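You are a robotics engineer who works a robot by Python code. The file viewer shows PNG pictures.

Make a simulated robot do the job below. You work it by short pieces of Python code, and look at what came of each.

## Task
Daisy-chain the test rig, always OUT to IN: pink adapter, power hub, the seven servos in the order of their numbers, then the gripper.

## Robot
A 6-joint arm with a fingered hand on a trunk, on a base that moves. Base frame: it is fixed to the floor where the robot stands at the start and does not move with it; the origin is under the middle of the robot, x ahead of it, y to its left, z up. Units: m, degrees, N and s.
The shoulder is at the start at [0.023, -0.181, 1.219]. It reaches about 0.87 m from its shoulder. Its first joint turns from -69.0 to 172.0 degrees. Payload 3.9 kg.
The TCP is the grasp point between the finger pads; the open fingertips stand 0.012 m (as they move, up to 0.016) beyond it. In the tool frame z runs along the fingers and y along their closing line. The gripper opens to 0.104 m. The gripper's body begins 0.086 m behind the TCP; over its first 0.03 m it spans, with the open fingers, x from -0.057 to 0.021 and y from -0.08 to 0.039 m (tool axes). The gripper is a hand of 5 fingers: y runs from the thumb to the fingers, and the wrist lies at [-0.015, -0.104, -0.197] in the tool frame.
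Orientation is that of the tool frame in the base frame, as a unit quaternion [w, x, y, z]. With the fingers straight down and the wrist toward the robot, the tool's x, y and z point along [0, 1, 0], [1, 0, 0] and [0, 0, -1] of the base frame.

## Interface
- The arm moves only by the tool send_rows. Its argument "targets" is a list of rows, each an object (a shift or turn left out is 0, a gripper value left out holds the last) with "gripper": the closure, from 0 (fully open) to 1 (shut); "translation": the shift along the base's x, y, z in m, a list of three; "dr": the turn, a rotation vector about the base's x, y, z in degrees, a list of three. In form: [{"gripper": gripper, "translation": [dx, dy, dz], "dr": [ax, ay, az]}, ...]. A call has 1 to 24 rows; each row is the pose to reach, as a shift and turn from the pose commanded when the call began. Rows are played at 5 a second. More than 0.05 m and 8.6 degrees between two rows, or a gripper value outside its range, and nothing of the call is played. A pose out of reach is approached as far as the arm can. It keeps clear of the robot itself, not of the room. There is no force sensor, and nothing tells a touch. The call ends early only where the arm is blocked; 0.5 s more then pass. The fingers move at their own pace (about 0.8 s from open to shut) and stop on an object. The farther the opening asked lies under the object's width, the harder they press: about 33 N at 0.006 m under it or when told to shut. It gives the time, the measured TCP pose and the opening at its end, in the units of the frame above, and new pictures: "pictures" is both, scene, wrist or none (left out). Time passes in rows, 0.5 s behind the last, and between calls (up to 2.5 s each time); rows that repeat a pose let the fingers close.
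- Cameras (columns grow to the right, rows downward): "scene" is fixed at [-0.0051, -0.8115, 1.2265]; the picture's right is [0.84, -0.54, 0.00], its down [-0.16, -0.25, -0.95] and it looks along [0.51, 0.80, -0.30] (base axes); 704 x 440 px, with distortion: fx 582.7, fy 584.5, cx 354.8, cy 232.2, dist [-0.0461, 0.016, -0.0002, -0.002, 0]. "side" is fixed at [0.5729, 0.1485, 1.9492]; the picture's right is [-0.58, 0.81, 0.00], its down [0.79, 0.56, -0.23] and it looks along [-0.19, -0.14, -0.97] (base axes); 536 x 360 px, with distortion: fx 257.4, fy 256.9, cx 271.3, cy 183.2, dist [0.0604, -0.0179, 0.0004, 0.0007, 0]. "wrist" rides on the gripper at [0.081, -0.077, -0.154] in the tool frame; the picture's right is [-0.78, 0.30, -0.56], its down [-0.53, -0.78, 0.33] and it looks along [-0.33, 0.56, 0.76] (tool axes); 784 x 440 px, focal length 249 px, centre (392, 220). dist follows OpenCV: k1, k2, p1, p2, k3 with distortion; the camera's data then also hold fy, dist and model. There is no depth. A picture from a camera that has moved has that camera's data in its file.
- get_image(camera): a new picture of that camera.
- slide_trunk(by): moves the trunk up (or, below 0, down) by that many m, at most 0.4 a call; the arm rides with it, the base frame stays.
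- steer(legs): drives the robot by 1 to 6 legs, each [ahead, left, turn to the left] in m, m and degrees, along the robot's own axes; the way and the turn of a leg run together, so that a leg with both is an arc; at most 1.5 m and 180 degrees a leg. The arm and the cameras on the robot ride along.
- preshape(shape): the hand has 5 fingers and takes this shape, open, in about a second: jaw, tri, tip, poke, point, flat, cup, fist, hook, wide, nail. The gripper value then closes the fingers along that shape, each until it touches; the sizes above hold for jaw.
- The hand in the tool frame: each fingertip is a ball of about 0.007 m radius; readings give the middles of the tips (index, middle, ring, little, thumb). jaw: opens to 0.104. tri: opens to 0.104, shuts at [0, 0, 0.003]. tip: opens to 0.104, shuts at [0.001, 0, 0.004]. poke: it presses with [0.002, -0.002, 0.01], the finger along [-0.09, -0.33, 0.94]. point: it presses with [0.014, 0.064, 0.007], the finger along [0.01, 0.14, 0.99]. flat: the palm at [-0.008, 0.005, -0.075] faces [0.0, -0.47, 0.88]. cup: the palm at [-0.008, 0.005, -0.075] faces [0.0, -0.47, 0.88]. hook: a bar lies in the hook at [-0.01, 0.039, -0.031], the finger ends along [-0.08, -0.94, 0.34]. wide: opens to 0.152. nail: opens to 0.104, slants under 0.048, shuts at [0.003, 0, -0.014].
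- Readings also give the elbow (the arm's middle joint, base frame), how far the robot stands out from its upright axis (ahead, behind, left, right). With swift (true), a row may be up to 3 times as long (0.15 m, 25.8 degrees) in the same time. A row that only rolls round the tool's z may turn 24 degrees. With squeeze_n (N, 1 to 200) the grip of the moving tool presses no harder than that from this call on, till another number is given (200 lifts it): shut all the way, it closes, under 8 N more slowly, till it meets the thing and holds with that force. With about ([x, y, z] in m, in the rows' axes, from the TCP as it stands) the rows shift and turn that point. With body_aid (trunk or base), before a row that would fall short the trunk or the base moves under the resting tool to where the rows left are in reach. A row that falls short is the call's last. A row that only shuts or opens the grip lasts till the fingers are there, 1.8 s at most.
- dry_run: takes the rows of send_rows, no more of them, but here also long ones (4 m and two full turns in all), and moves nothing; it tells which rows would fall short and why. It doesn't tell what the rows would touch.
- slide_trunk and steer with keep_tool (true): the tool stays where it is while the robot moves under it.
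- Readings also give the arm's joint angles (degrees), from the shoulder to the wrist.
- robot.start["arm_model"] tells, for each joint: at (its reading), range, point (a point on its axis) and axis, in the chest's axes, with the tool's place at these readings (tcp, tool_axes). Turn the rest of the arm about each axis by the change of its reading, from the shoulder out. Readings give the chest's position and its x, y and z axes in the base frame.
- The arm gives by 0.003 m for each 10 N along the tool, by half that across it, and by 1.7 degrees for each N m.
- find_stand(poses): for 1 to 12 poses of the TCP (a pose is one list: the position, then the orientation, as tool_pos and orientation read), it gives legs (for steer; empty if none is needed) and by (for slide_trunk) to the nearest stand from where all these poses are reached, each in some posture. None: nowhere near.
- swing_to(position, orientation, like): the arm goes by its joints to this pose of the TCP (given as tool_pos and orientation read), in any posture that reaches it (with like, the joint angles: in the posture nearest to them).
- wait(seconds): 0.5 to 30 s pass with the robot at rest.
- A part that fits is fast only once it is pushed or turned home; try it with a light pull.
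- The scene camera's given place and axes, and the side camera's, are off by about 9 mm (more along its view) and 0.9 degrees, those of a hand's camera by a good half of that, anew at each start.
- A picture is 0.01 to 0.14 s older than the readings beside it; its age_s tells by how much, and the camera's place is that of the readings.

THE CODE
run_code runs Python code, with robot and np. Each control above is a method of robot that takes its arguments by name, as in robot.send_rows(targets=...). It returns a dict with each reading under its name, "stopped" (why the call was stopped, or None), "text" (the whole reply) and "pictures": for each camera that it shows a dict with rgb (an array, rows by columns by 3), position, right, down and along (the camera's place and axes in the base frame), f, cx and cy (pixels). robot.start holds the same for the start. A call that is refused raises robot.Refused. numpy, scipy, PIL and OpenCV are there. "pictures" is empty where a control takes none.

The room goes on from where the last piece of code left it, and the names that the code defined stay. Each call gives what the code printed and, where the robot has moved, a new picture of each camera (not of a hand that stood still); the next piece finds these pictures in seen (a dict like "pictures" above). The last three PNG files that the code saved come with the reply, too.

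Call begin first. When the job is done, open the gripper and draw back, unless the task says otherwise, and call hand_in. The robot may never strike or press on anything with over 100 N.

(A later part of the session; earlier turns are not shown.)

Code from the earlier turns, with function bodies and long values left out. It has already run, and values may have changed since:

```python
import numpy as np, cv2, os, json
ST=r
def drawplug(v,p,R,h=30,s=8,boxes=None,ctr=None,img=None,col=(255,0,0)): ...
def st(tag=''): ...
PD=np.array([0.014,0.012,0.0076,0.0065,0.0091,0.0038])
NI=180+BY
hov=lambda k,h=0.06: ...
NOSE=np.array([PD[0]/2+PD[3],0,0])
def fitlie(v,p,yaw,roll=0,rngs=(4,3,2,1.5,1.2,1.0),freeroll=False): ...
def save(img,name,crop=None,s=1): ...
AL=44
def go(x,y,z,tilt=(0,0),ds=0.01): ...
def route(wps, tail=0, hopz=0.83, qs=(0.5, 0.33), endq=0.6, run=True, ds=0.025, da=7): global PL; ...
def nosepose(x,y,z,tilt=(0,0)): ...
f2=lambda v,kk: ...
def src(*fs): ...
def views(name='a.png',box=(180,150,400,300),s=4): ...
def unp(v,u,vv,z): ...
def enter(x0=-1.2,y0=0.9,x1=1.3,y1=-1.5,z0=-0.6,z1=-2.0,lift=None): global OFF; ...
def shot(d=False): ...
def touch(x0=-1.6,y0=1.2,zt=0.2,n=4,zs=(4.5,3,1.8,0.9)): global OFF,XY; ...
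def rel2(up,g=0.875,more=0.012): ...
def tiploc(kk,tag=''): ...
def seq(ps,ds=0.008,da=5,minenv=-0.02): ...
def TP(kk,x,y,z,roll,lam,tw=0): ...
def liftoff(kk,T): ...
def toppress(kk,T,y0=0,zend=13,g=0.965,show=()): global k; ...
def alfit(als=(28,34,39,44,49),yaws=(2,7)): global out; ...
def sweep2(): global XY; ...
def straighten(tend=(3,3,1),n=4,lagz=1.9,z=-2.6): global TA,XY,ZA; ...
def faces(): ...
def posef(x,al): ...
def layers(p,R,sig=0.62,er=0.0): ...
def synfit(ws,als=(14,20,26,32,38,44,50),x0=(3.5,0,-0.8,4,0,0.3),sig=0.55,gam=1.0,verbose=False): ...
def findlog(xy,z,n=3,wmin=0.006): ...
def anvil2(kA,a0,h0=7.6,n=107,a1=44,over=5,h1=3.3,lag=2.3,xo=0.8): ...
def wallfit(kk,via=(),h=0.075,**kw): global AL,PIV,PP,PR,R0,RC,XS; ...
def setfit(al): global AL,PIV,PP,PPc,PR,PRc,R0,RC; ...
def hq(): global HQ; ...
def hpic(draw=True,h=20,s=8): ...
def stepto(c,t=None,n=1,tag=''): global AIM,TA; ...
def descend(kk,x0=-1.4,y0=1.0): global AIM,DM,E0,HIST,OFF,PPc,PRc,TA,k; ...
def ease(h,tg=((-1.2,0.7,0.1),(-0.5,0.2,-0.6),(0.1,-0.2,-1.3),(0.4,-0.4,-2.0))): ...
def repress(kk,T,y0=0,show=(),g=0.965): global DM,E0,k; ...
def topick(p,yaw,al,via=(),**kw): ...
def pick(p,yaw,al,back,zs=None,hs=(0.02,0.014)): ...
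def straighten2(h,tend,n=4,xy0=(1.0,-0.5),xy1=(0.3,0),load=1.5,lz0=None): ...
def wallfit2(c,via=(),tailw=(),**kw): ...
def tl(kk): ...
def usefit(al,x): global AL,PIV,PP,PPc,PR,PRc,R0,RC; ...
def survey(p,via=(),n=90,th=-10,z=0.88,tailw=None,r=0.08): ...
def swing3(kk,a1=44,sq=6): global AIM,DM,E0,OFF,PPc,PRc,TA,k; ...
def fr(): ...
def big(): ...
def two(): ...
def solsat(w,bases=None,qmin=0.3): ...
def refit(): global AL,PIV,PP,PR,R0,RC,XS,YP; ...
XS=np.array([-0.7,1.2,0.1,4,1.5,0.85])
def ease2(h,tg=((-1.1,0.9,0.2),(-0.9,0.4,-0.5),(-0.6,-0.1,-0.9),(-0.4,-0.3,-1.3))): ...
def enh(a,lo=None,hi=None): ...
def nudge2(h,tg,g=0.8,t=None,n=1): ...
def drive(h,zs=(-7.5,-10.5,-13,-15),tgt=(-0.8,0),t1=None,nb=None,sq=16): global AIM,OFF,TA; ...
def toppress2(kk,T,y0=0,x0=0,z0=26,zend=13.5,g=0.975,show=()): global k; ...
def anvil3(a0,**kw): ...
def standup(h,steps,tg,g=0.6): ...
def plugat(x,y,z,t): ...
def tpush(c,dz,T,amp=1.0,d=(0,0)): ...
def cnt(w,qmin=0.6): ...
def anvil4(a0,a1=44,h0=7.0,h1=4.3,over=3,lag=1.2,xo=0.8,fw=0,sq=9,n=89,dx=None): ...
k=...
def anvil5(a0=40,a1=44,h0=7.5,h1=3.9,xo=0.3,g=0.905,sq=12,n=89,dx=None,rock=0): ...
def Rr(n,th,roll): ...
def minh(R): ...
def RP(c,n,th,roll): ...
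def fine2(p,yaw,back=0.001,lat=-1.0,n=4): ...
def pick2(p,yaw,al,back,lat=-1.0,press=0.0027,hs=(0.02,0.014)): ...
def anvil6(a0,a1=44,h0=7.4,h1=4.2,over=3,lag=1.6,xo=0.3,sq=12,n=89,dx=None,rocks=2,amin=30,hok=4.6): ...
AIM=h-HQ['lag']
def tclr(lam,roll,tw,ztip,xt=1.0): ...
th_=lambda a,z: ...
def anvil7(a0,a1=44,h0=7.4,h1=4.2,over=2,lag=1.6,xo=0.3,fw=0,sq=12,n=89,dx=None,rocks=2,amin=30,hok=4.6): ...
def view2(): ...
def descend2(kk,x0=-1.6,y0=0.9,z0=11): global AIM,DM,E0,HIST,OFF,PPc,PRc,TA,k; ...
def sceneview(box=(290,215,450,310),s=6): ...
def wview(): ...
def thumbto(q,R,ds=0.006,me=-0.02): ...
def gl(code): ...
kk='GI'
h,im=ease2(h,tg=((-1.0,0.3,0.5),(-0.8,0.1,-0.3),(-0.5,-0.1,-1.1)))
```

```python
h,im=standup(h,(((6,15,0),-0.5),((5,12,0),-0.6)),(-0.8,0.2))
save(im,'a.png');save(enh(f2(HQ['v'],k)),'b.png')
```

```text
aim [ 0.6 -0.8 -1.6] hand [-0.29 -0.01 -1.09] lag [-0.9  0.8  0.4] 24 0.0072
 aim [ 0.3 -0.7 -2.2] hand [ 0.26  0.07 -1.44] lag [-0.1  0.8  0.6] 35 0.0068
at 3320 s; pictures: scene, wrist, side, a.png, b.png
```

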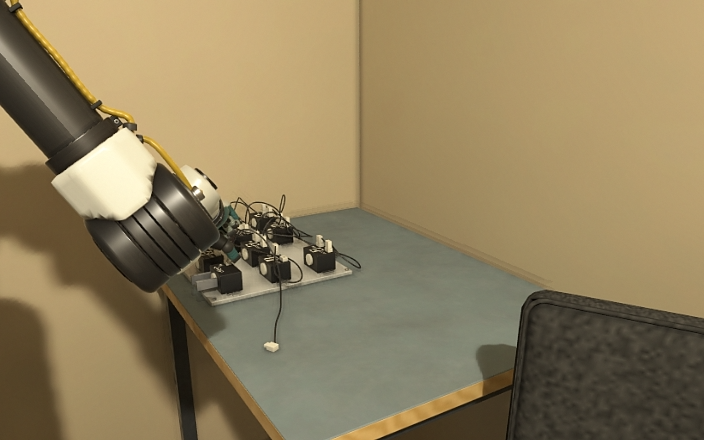

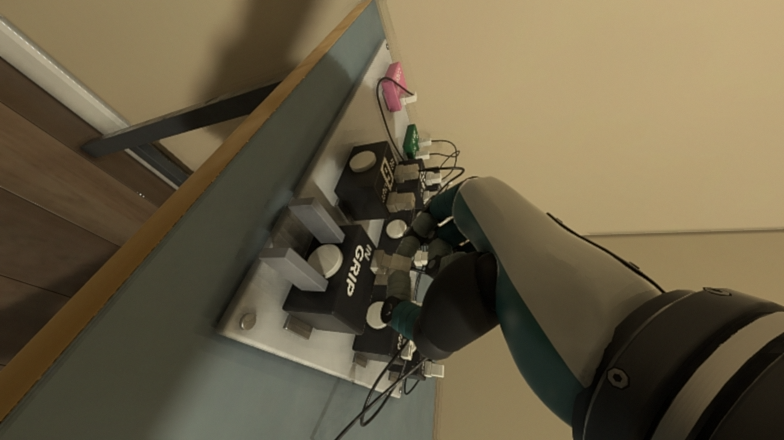

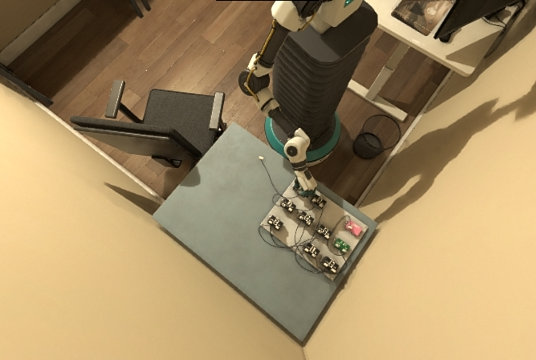

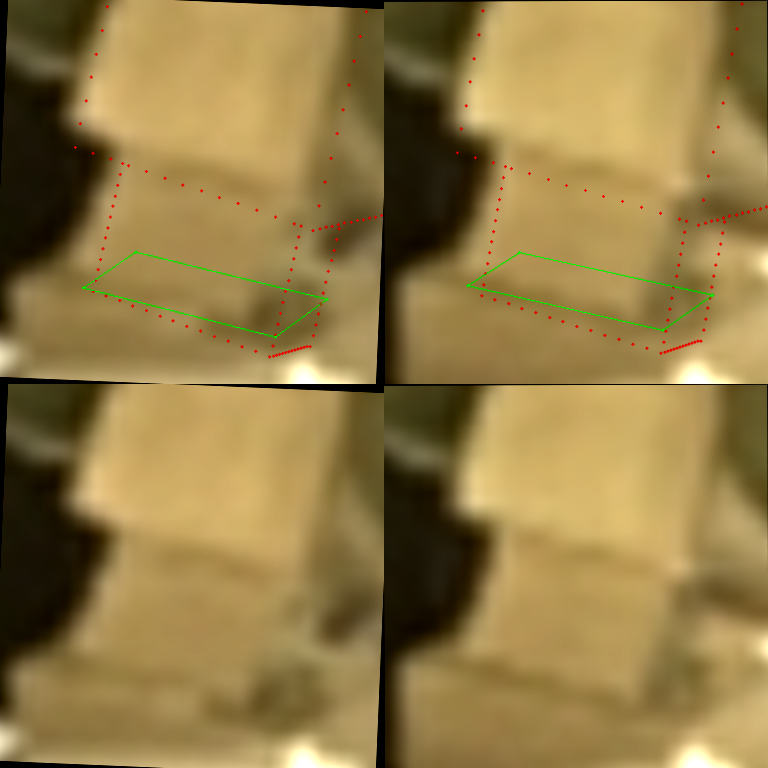

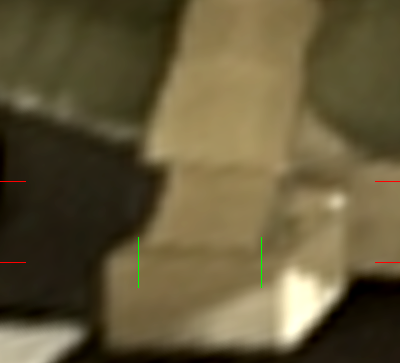

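```python
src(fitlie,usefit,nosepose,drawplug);print(np.round(np.array(ST['fingertips'])[[0,4]]*1000,1),PD,NOSE)
save(np.hstack([enh(hpic(True,26,14)),enh(hpic(False,26,14))]),'a.png')
```

```text
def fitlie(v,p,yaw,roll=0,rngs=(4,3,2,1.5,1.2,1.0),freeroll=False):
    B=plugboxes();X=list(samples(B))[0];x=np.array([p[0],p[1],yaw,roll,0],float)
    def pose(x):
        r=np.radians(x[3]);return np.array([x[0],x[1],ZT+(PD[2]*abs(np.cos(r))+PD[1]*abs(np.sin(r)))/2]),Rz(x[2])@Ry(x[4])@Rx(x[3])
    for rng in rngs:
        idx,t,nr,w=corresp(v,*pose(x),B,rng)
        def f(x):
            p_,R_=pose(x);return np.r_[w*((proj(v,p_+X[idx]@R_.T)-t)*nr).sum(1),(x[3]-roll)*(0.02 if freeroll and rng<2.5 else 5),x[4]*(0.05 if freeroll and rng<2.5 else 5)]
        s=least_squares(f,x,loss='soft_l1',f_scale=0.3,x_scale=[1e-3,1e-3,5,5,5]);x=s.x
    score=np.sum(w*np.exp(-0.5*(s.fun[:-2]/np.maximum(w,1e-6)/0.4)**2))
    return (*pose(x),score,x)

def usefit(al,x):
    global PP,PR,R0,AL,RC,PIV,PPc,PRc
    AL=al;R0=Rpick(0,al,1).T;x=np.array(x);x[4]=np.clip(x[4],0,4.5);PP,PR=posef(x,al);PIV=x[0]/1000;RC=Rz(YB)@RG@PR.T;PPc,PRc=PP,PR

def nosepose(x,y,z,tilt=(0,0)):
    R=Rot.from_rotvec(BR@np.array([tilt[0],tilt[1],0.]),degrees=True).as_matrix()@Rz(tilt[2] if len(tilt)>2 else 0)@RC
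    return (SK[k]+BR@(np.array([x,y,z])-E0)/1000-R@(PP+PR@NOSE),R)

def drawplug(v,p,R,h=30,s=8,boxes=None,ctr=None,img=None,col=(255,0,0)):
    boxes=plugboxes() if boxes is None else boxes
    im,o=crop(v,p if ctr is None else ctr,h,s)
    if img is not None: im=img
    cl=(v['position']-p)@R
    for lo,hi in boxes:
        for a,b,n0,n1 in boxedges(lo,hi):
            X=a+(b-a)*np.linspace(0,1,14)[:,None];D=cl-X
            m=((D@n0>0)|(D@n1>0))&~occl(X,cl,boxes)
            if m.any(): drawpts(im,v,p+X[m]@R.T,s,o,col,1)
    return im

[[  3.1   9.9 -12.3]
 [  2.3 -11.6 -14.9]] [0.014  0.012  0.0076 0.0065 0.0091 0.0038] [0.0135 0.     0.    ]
at 3320 s; pictures: a.png
```

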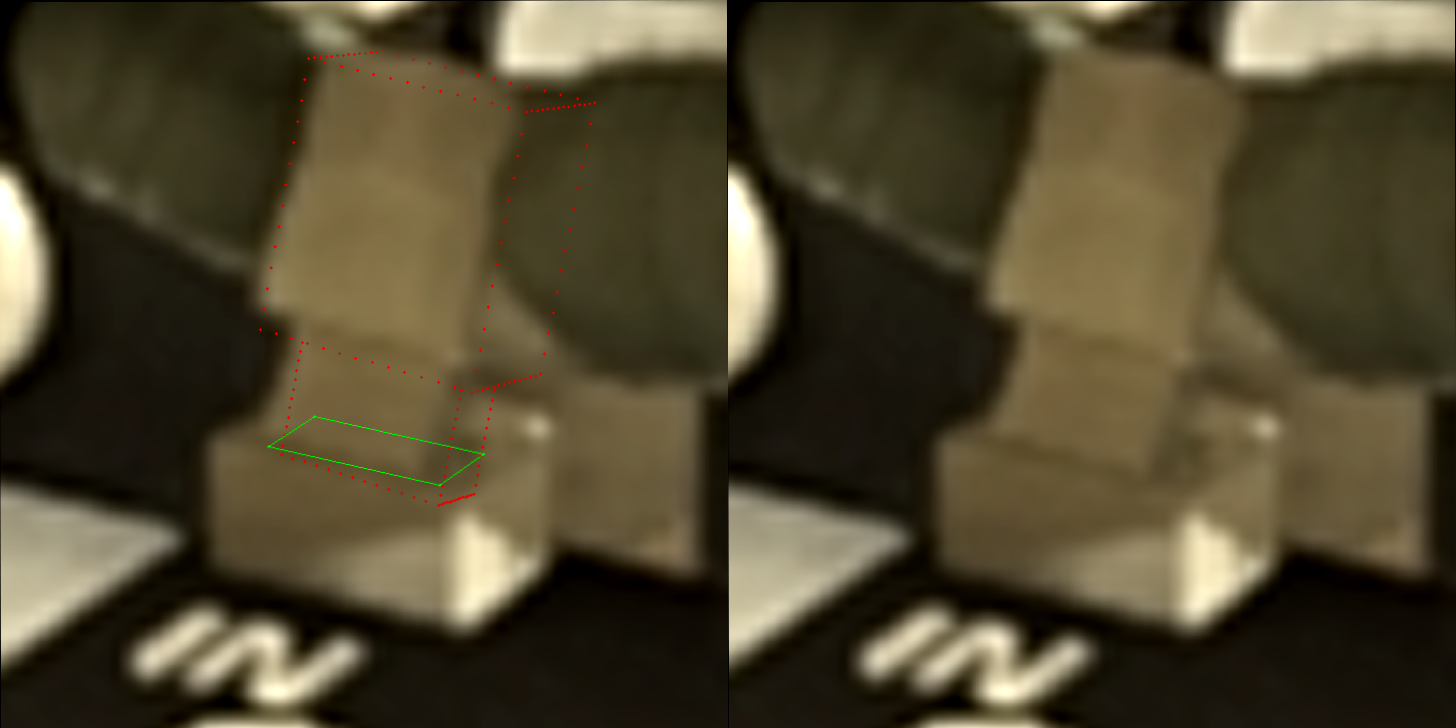

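```python
ims_=[]
for d,t_ in (((0,0,1.3),(6,14,0)),((0,0,1.0),(6,14,0))):
    h=stepto(AIM+np.array(d),t_);ims_.append(big())
save(np.hstack(ims_),'a.png');save(np.hstack([enh(hpic(True,26,14)),enh(hpic(False,26,14))]),'b.png')
```

```text
aim [ 0.3 -0.7 -0.9] hand [-0.68 -0.27 -0.6 ] lag [-1.   0.5  0.3] 31 0.0068
 aim [ 0.3 -0.7  0.1] hand [ 0.38 -0.32 -0.1 ] lag [ 0.   0.4 -0.3] 27 0.0066
at 3321 s; pictures: scene, wrist, side, a.png, b.png
```

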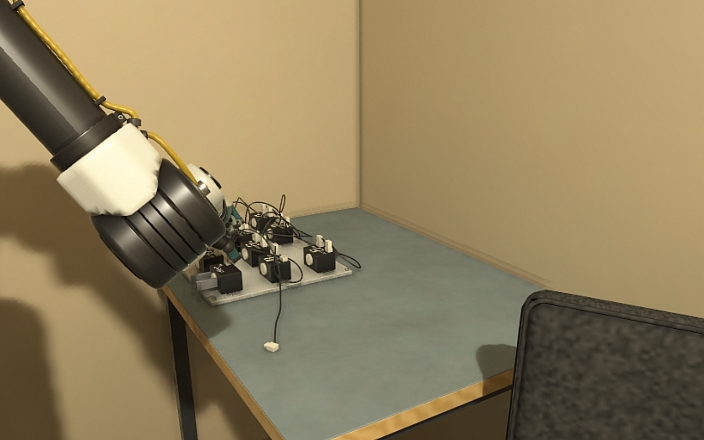

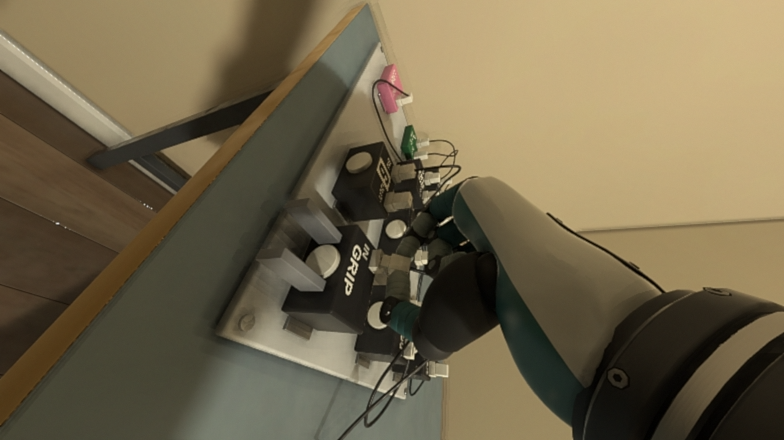

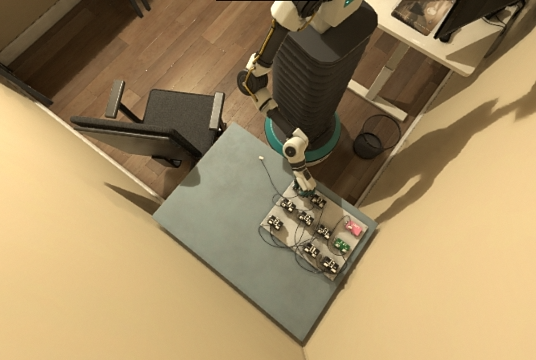

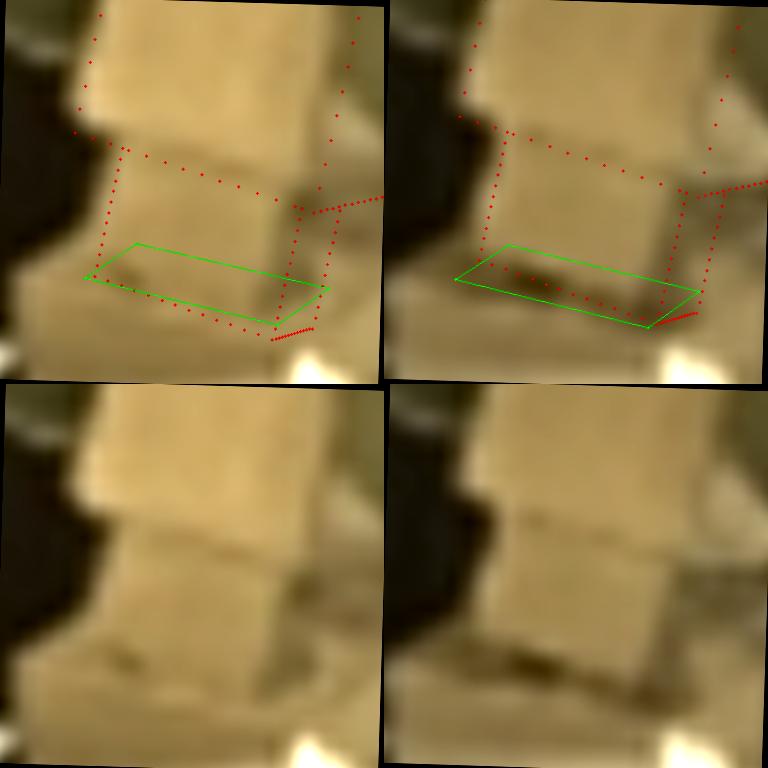

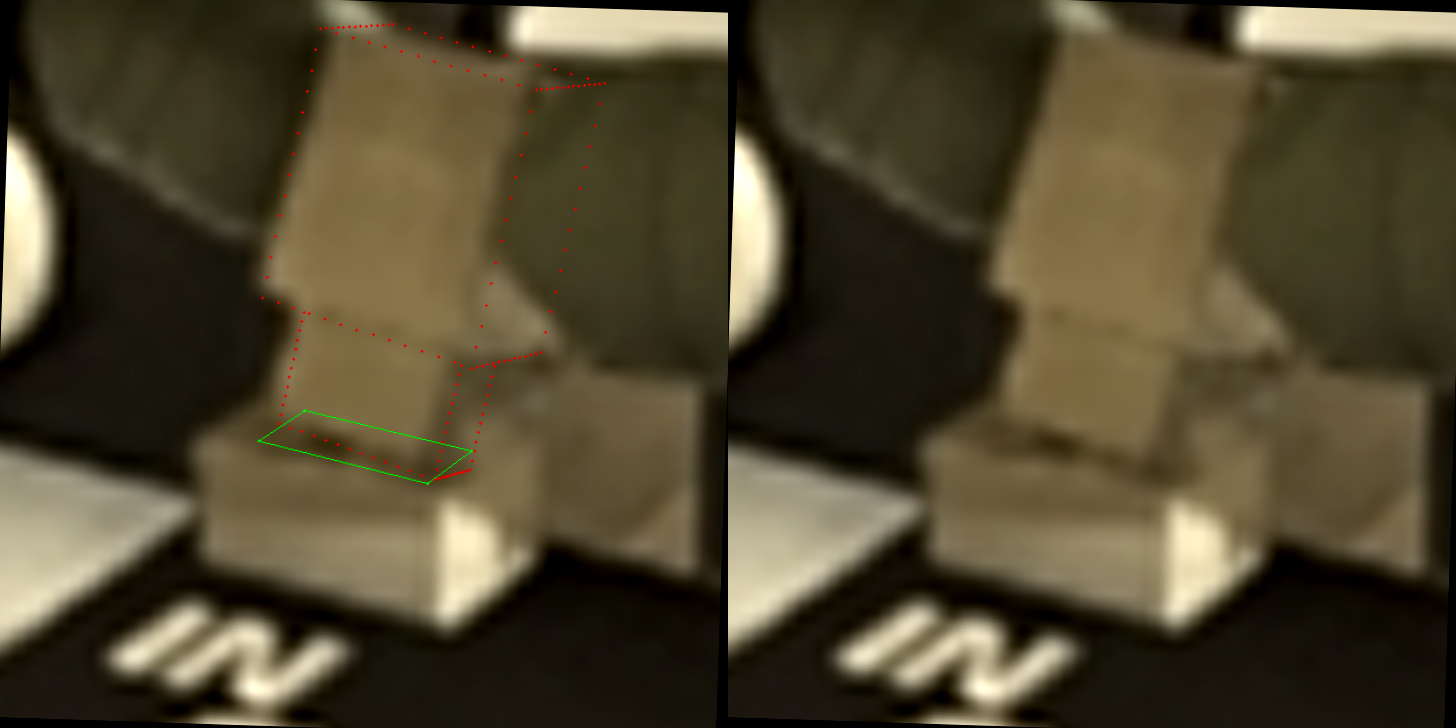

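```python
ims_=[]
h=stepto(AIM+[-0.2,-0.3,0],(6,9,0),n=3);ims_.append(big())
for d in ((0,0,-0.7),(0,0,-0.7)):
    h=stepto(AIM+np.array(d));ims_.append(big())
save(np.hstack(ims_),'a.png');save(np.hstack([enh(hpic(True,26,14)),enh(hpic(False,26,14))]),'b.png')
```

```text
aim [ 0.1 -1.   0.1] hand [-0.67 -0.13 -0.16] lag [-0.8  0.8 -0.4] 32 0.0066
 aim [ 0.1 -1.  -0.6] hand [-0.94 -0.51 -0.13] lag [-1.1  0.5  0.4] 37 0.0066
 aim [ 0.1 -1.  -1.3] hand [-1.5  -0.18 -0.82] lag [-1.6  0.8  0.4] 31 0.0067
at 3324 s; pictures: scene, wrist, side, a.png, b.png
```

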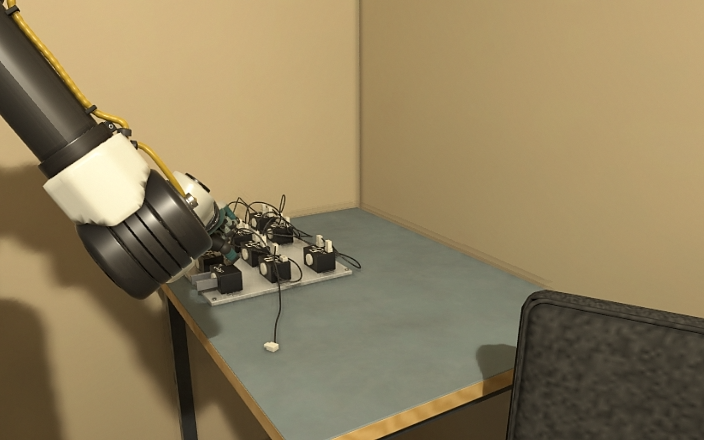

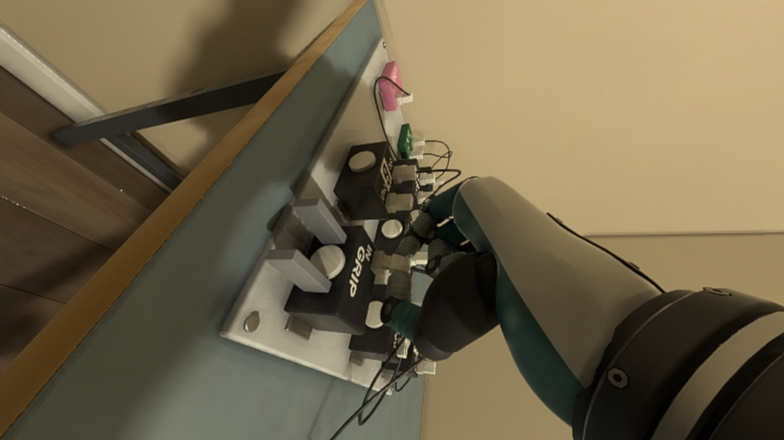

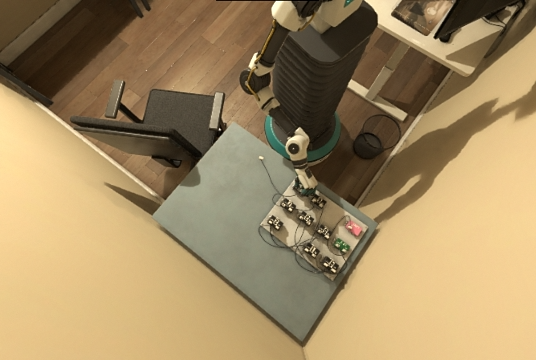

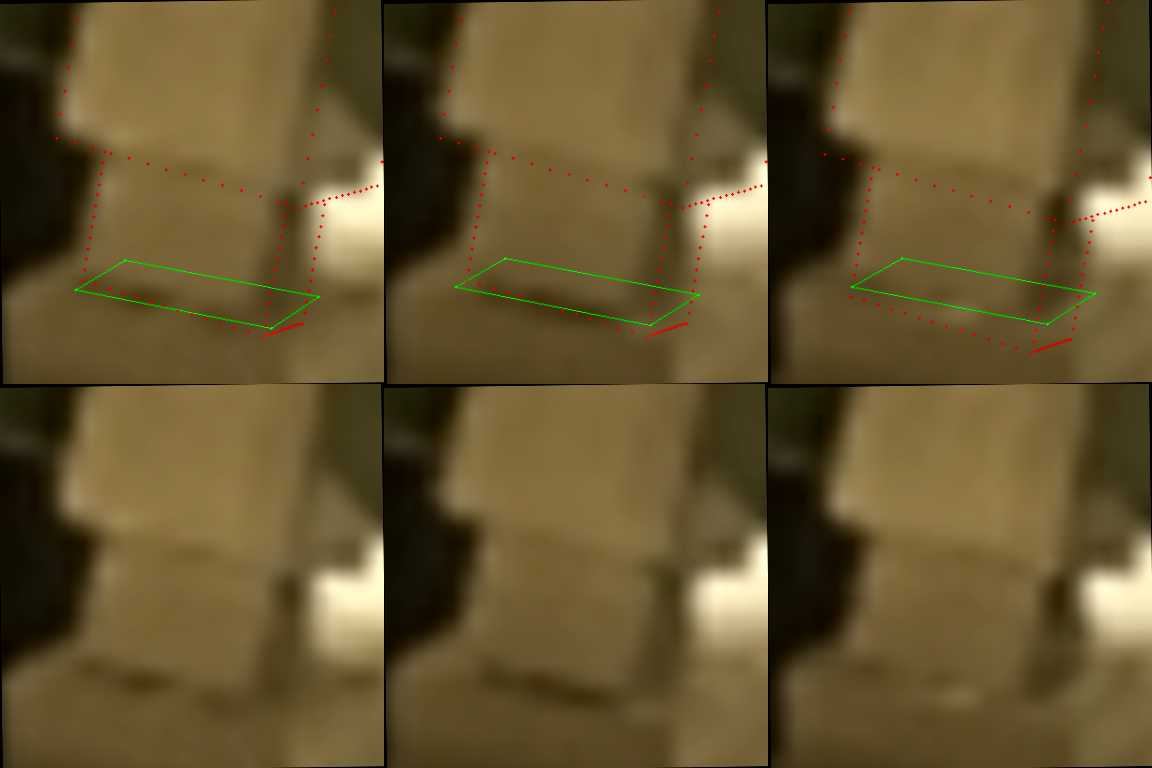

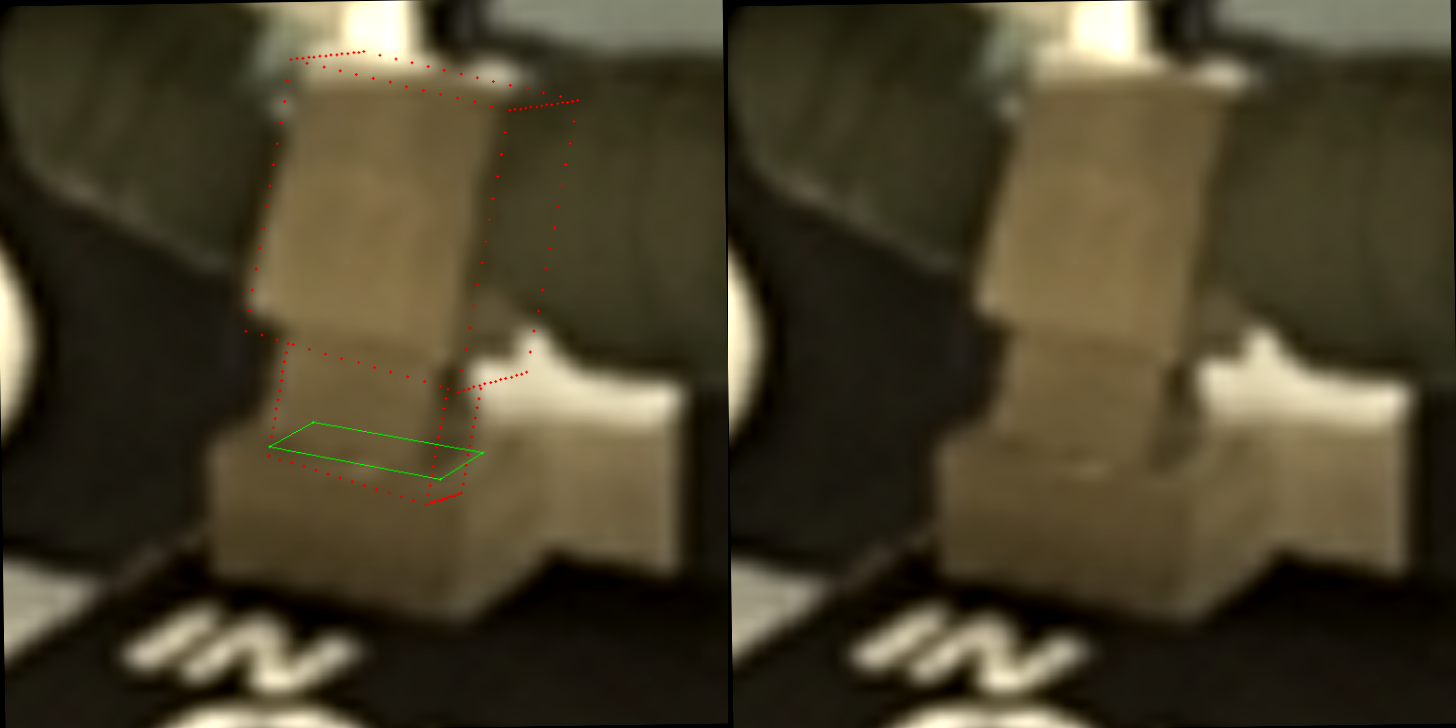

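```python
ims_=[]
h=stepto(AIM+[0,0,1.5]);h=stepto(AIM+[0,-1.0,0]);ims_.append(big())
for d in ((0,0,-0.8),(0,0,-0.8)):
    h=stepto(AIM+np.array(d));ims_.append(big())
save(np.hstack(ims_),'a.png');save(np.hstack([enh(hpic(True,26,14)),enh(hpic(False,26,14))]),'b.png')
```

```text
aim [ 0.1 -1.   0.2] hand [-1.47 -0.45  0.54] lag [-1.6  0.5  0.2] 33 0.0064
 aim [ 0.1 -2.   0.2] hand [-1.28 -1.71  0.28] lag [-1.4  0.2 -0. ] 36 0.0064
 aim [ 0.1 -2.  -0.6] hand [-1.03 -1.82  0.3 ] lag [-1.2  0.1  0.8] 32 0.0064
 aim [ 0.1 -2.  -1.4] hand [-0.77 -1.53 -0.81] lag [-0.9  0.4  0.5] 37 0.0066
at 3326 s; pictures: scene, wrist, side, a.png, b.png
```

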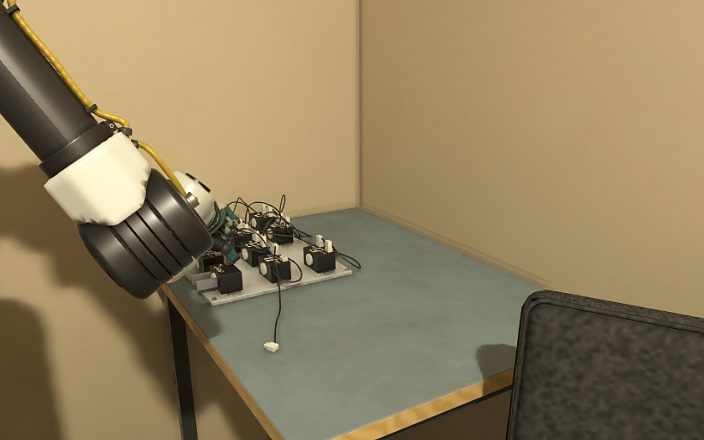

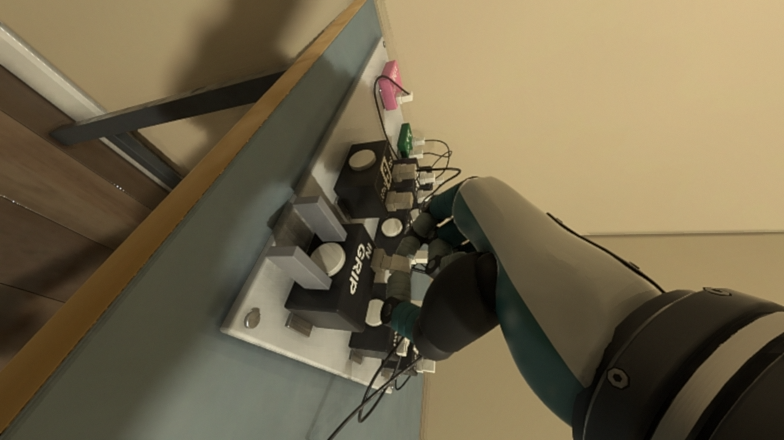

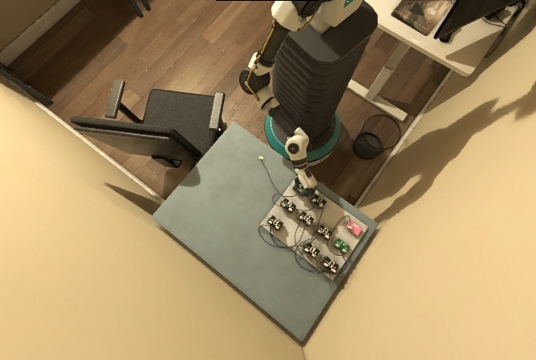

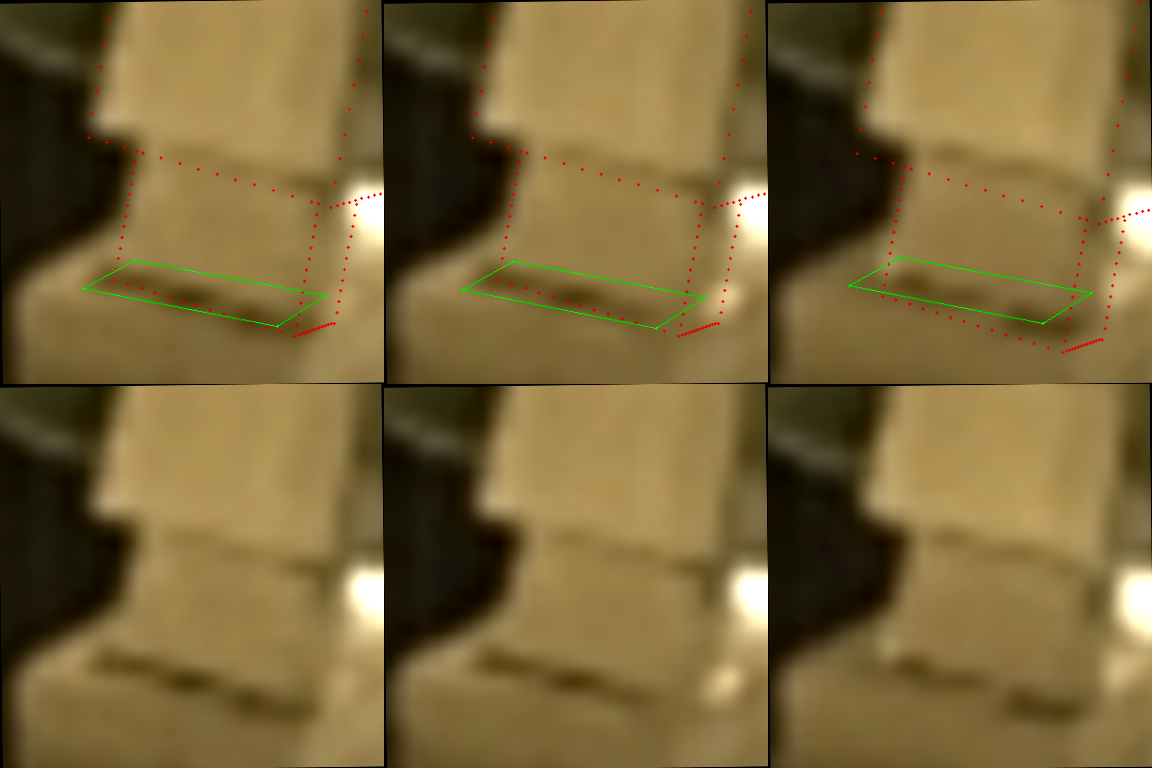

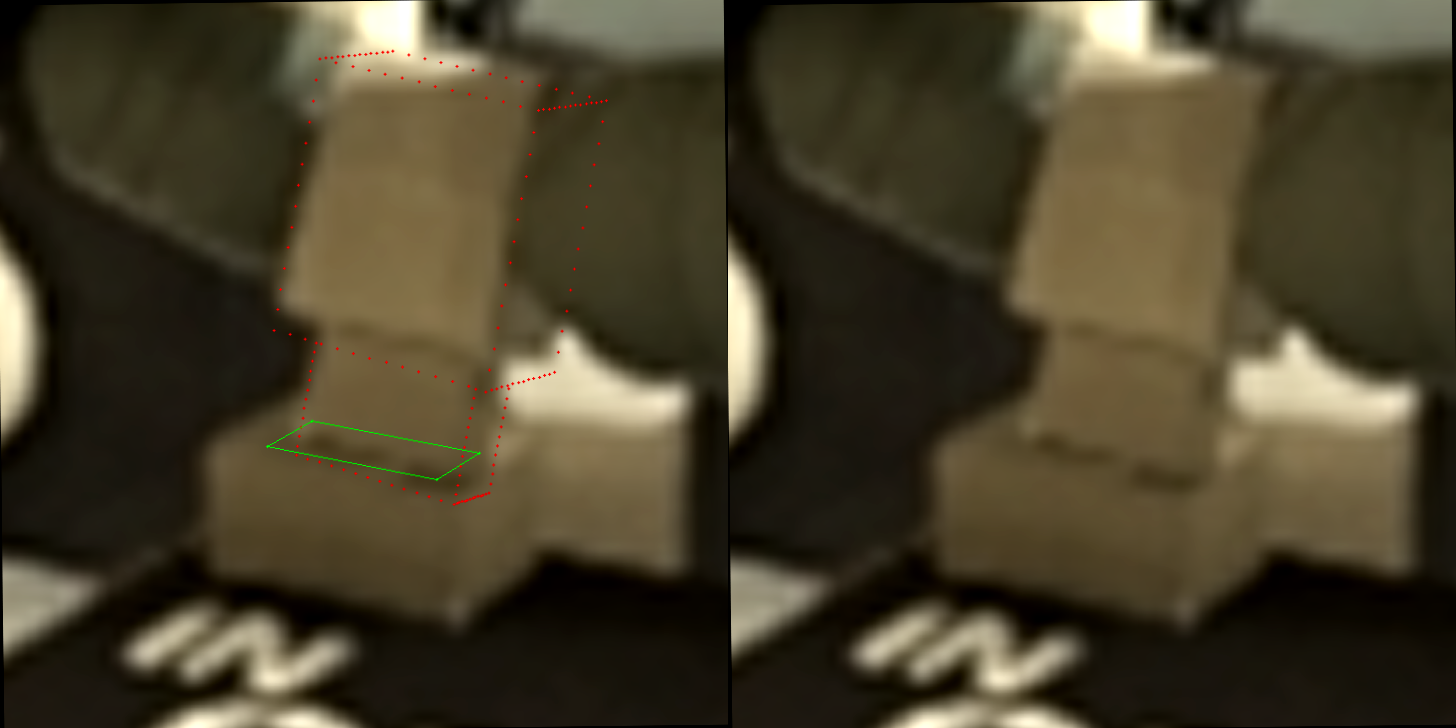

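```python
stepto(AIM+[0,0.5,4]);go(-1,0,25,(3,10,0),ds=0.008)
route([[*hov('GI',0.04),NI,45],[0.335,0.095,0.945,NI+20,63]]+tl('GI'),tail=3,hopz=0.86,endq=0.75)
st('refit');im=refit();save(im,'a.png');print(AL,XS)
```

```text
aim [ 0.1 -1.5  2.6] hand [-0.84 -0.99  3.09] lag [-1.   0.5  0.4] 39 0.007
base [-0.24 -0.15 76.9   1.33] poses 0 0 u 1.3 [-12.  35.  98.  -2. -45.  -3.] [-12.  35.  98.  -2. -45.  -3.]
base [-0.26 -0.19 67.69  1.33] poses 0 13 u 1.25 [ 10.  18.  86.  -0. -47. -28.] [  8.  14.  77. -19. -34. -22.]
planned in 5 s
hop to [-0.258 -0.188 67.5    1.329] want [-0.258 -0.19  67.686  1.329] u 0.94 tool moved [-1.8  2.4 -0.6] q [  8.  19.  86.   1. -42. -26.]
refit dp [ 1.1 -2.2  0.3] w 0.0065 [0.0045, 0.0098, -0.0133] [0.0033, -0.012, -0.0152]
26:628 32:610 38:599 44:542 50:452 56:436 | alpha 56.0 x [ 2.   0.3  0.6 -3.3 -7.5  0.9]
YP 1.1000000000000003
56 [ 2.0086  0.3049  0.6345 -3.3403 -7.4522  0.8752]
at 3333 s; pictures: scene, wrist, side, a.png
```

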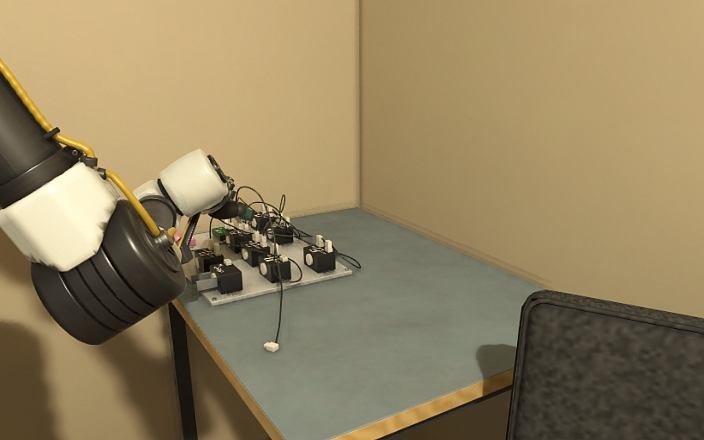

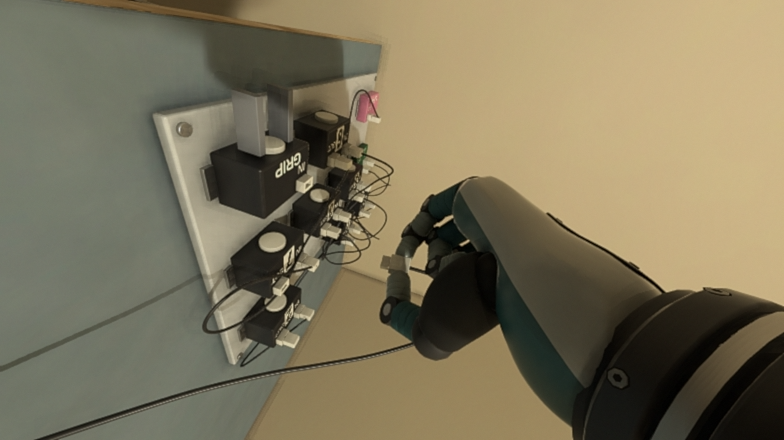

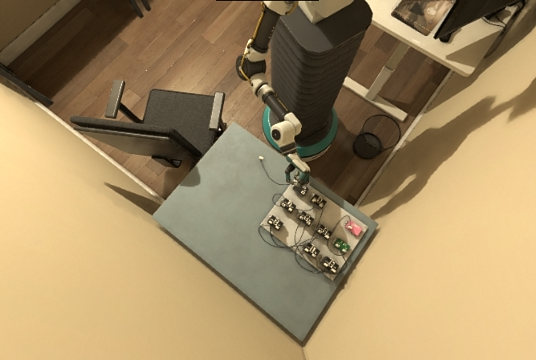

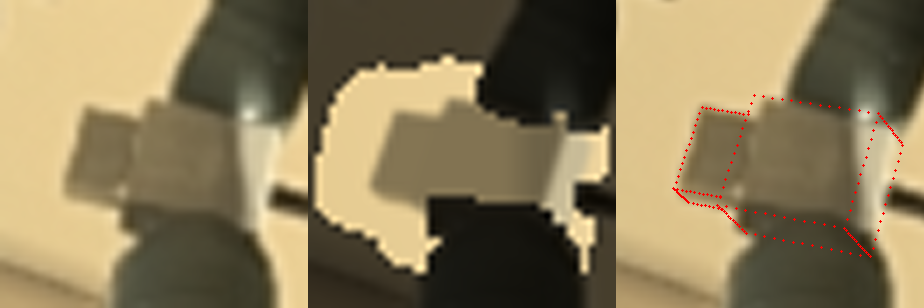

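```python
ims_=[];RES=[]
for n_,t_,z_ in ((NI+20,56,0.958),(NI+28,57,0.955)):
    route([[0.335,0.085,z_,n_,t_+(56-41)*0]]+tl('GI'),tail=3,hopz=0.86,endq=0.75) if AL<50 else None
    if AL>50:
        usefit(41,np.array([1.6,0.5,0.1,2.2,0,1.0]));route([[0.335,0.085,z_,n_,t_]]+tl('GI'),tail=3,hopz=0.86,endq=0.75)
    ims_.append(refit());RES.append((AL,np.array(XS)));usefit(41,np.array([1.6,0.5,0.1,2.2,0,1.0]))
save(np.vstack(ims_),'a.png')
```

```text
same stand, u 1.26
planned in 0 s
26:178 32:157 38:180 44:201 50:229 56:257 | alpha 31.9 x [ 1.9  0.5 -0.2  1.1  1.9  1.1]
YP 1.1000000000000003
same stand, u 1.26
planned in 0 s
26:275 32:244 38:258 44:281 50:313 56:323 | alpha 33.1 x [ 1.6  0.5 -0.5  3.6  2.6  1.1]
YP 1.0
at 3335 s; pictures: scene, wrist, side, a.png
```

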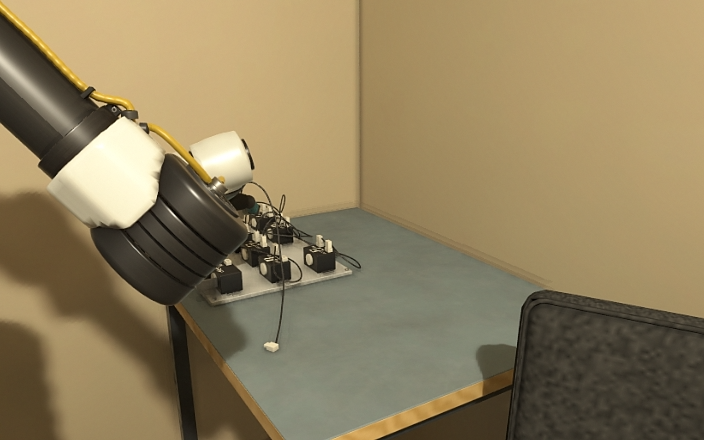

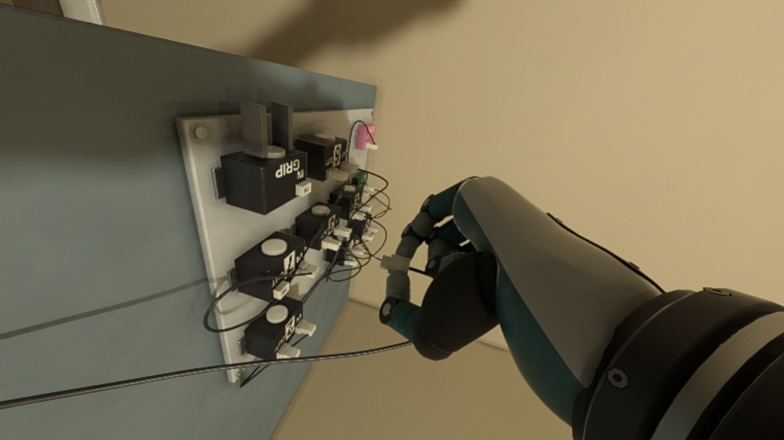

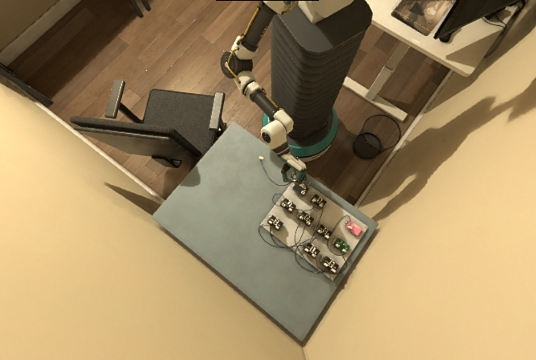

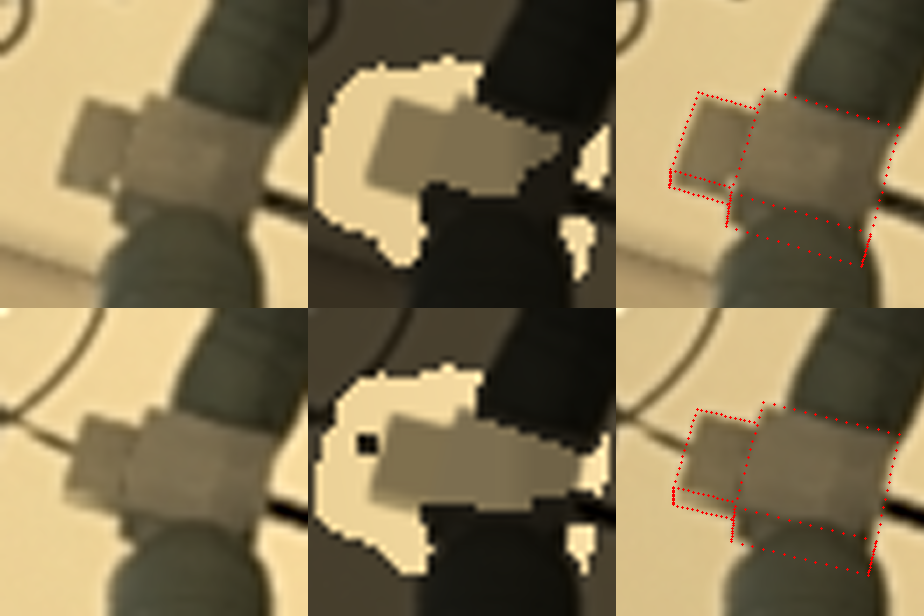

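```python
XS=np.array([1.7,0.5,-0.35,2.5,2.2,1.1]);usefit(33,XS)
route([[*hov(kk,0.04),NI,48],[*hov(kk,0),NI,36],[*hov(kk,-0.008),NI,56]],tail=2,hopz=0.86)
TI=(8,17,0)
h=descend(kk,x0=-1.0,y0=0.5);save(big(),'a.png');save(np.hstack([enh(hpic(True,26,14)),enh(hpic(False,26,14))]),'b.png')
```

```text
same stand, u 0.89
planned in 0 s
loc e [ 2.3 -1.2  0.4] d [ 0.4 -0.5 -0.5  0.2  0.1  0. ] (81, 103, array([0.35, 0.23, 0.2 , 0.1 , 0.1 , 0.08]))
 aim [-1.   0.5  9. ] hand [-1.02  0.39  7.9 ] lag [-0.  -0.1 -1. ] 46 0.0064
 aim [-1.   0.6  6.7] hand [-1.16  0.84  6.46] lag [-0.2  0.3 -0.2] 45 0.0064
 aim [-0.9  0.3  3.6] hand [-1.17  1.33  3.27] lag [-0.3  1.  -0.2] 36 0.0064
 aim [-0.7 -0.4  2.2] hand [-0.25 -0.17  1.97] lag [ 0.4  0.2 -0.1] 40 0.0064
 aim [-1.3  0.1  2. ] hand [-1.27  0.16  2.49] lag [-0.   0.1  0.6] 40 0.0064
 aim [-1.1  0.4  1.4] hand [-0.82  0.69  1.78] lag [0.2 0.4 0.4] 40 0.0064
at 3343 s; pictures: scene, wrist, side, a.png, b.png
```

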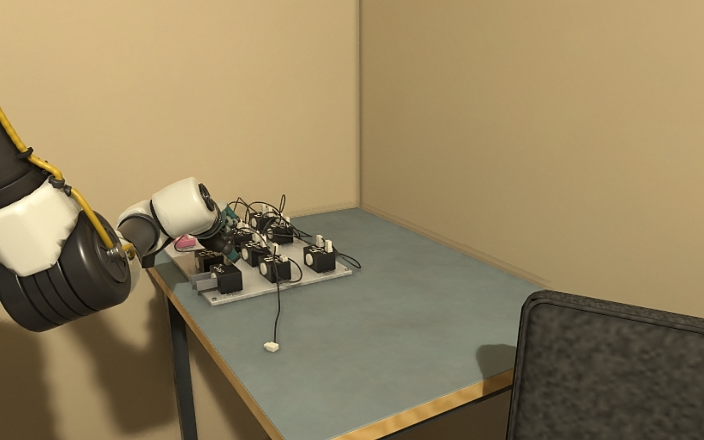

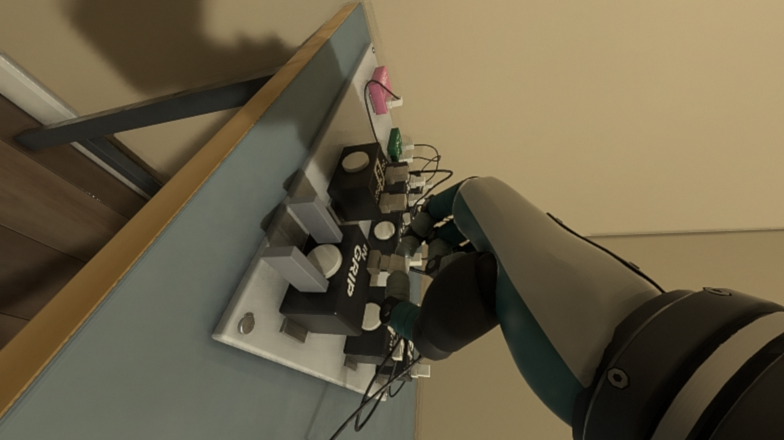

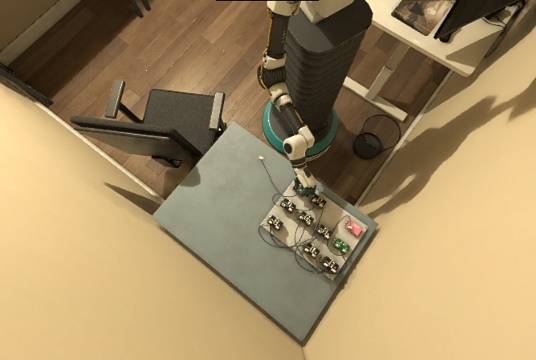

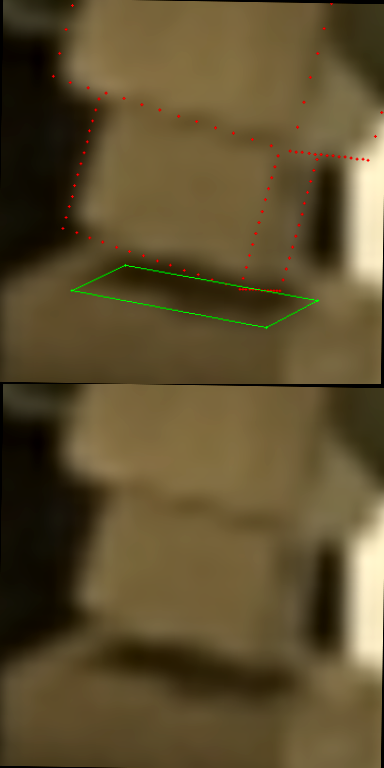

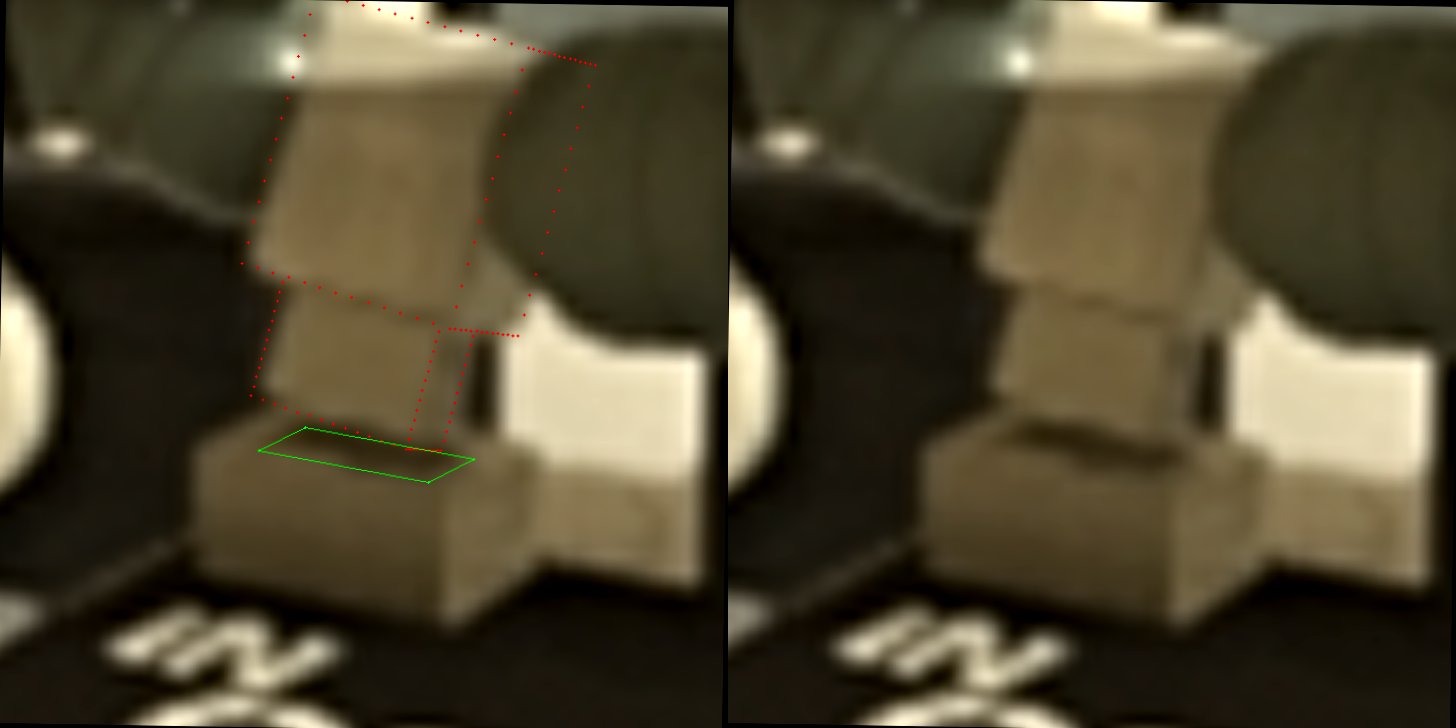

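```python
ims_=[]
for d in ((-0.2,0.2,-0.9),(0,0,-0.8),(0.1,0,-0.7)):
    h=stepto(AIM+np.array(d));ims_.append(big())
save(np.hstack(ims_),'a.png');save(np.hstack([enh(hpic(True,26,14)),enh(hpic(False,26,14))]),'b.png')
```

```text
aim [-1.3  0.6  0.5] hand [-0.5   0.02  1.25] lag [ 0.7 -0.5  0.8] 42 0.0064
 aim [-1.3  0.6 -0.3] hand [-1.17 -0.22  0.18] lag [ 0.1 -0.7  0.5] 38 0.0064
 aim [-1.2  0.6 -1. ] hand [-1.18 -0.56 -0.59] lag [-0.  -1.1  0.5] 43 0.0064
at 3345 s; pictures: scene, wrist, side, a.png, b.png
```

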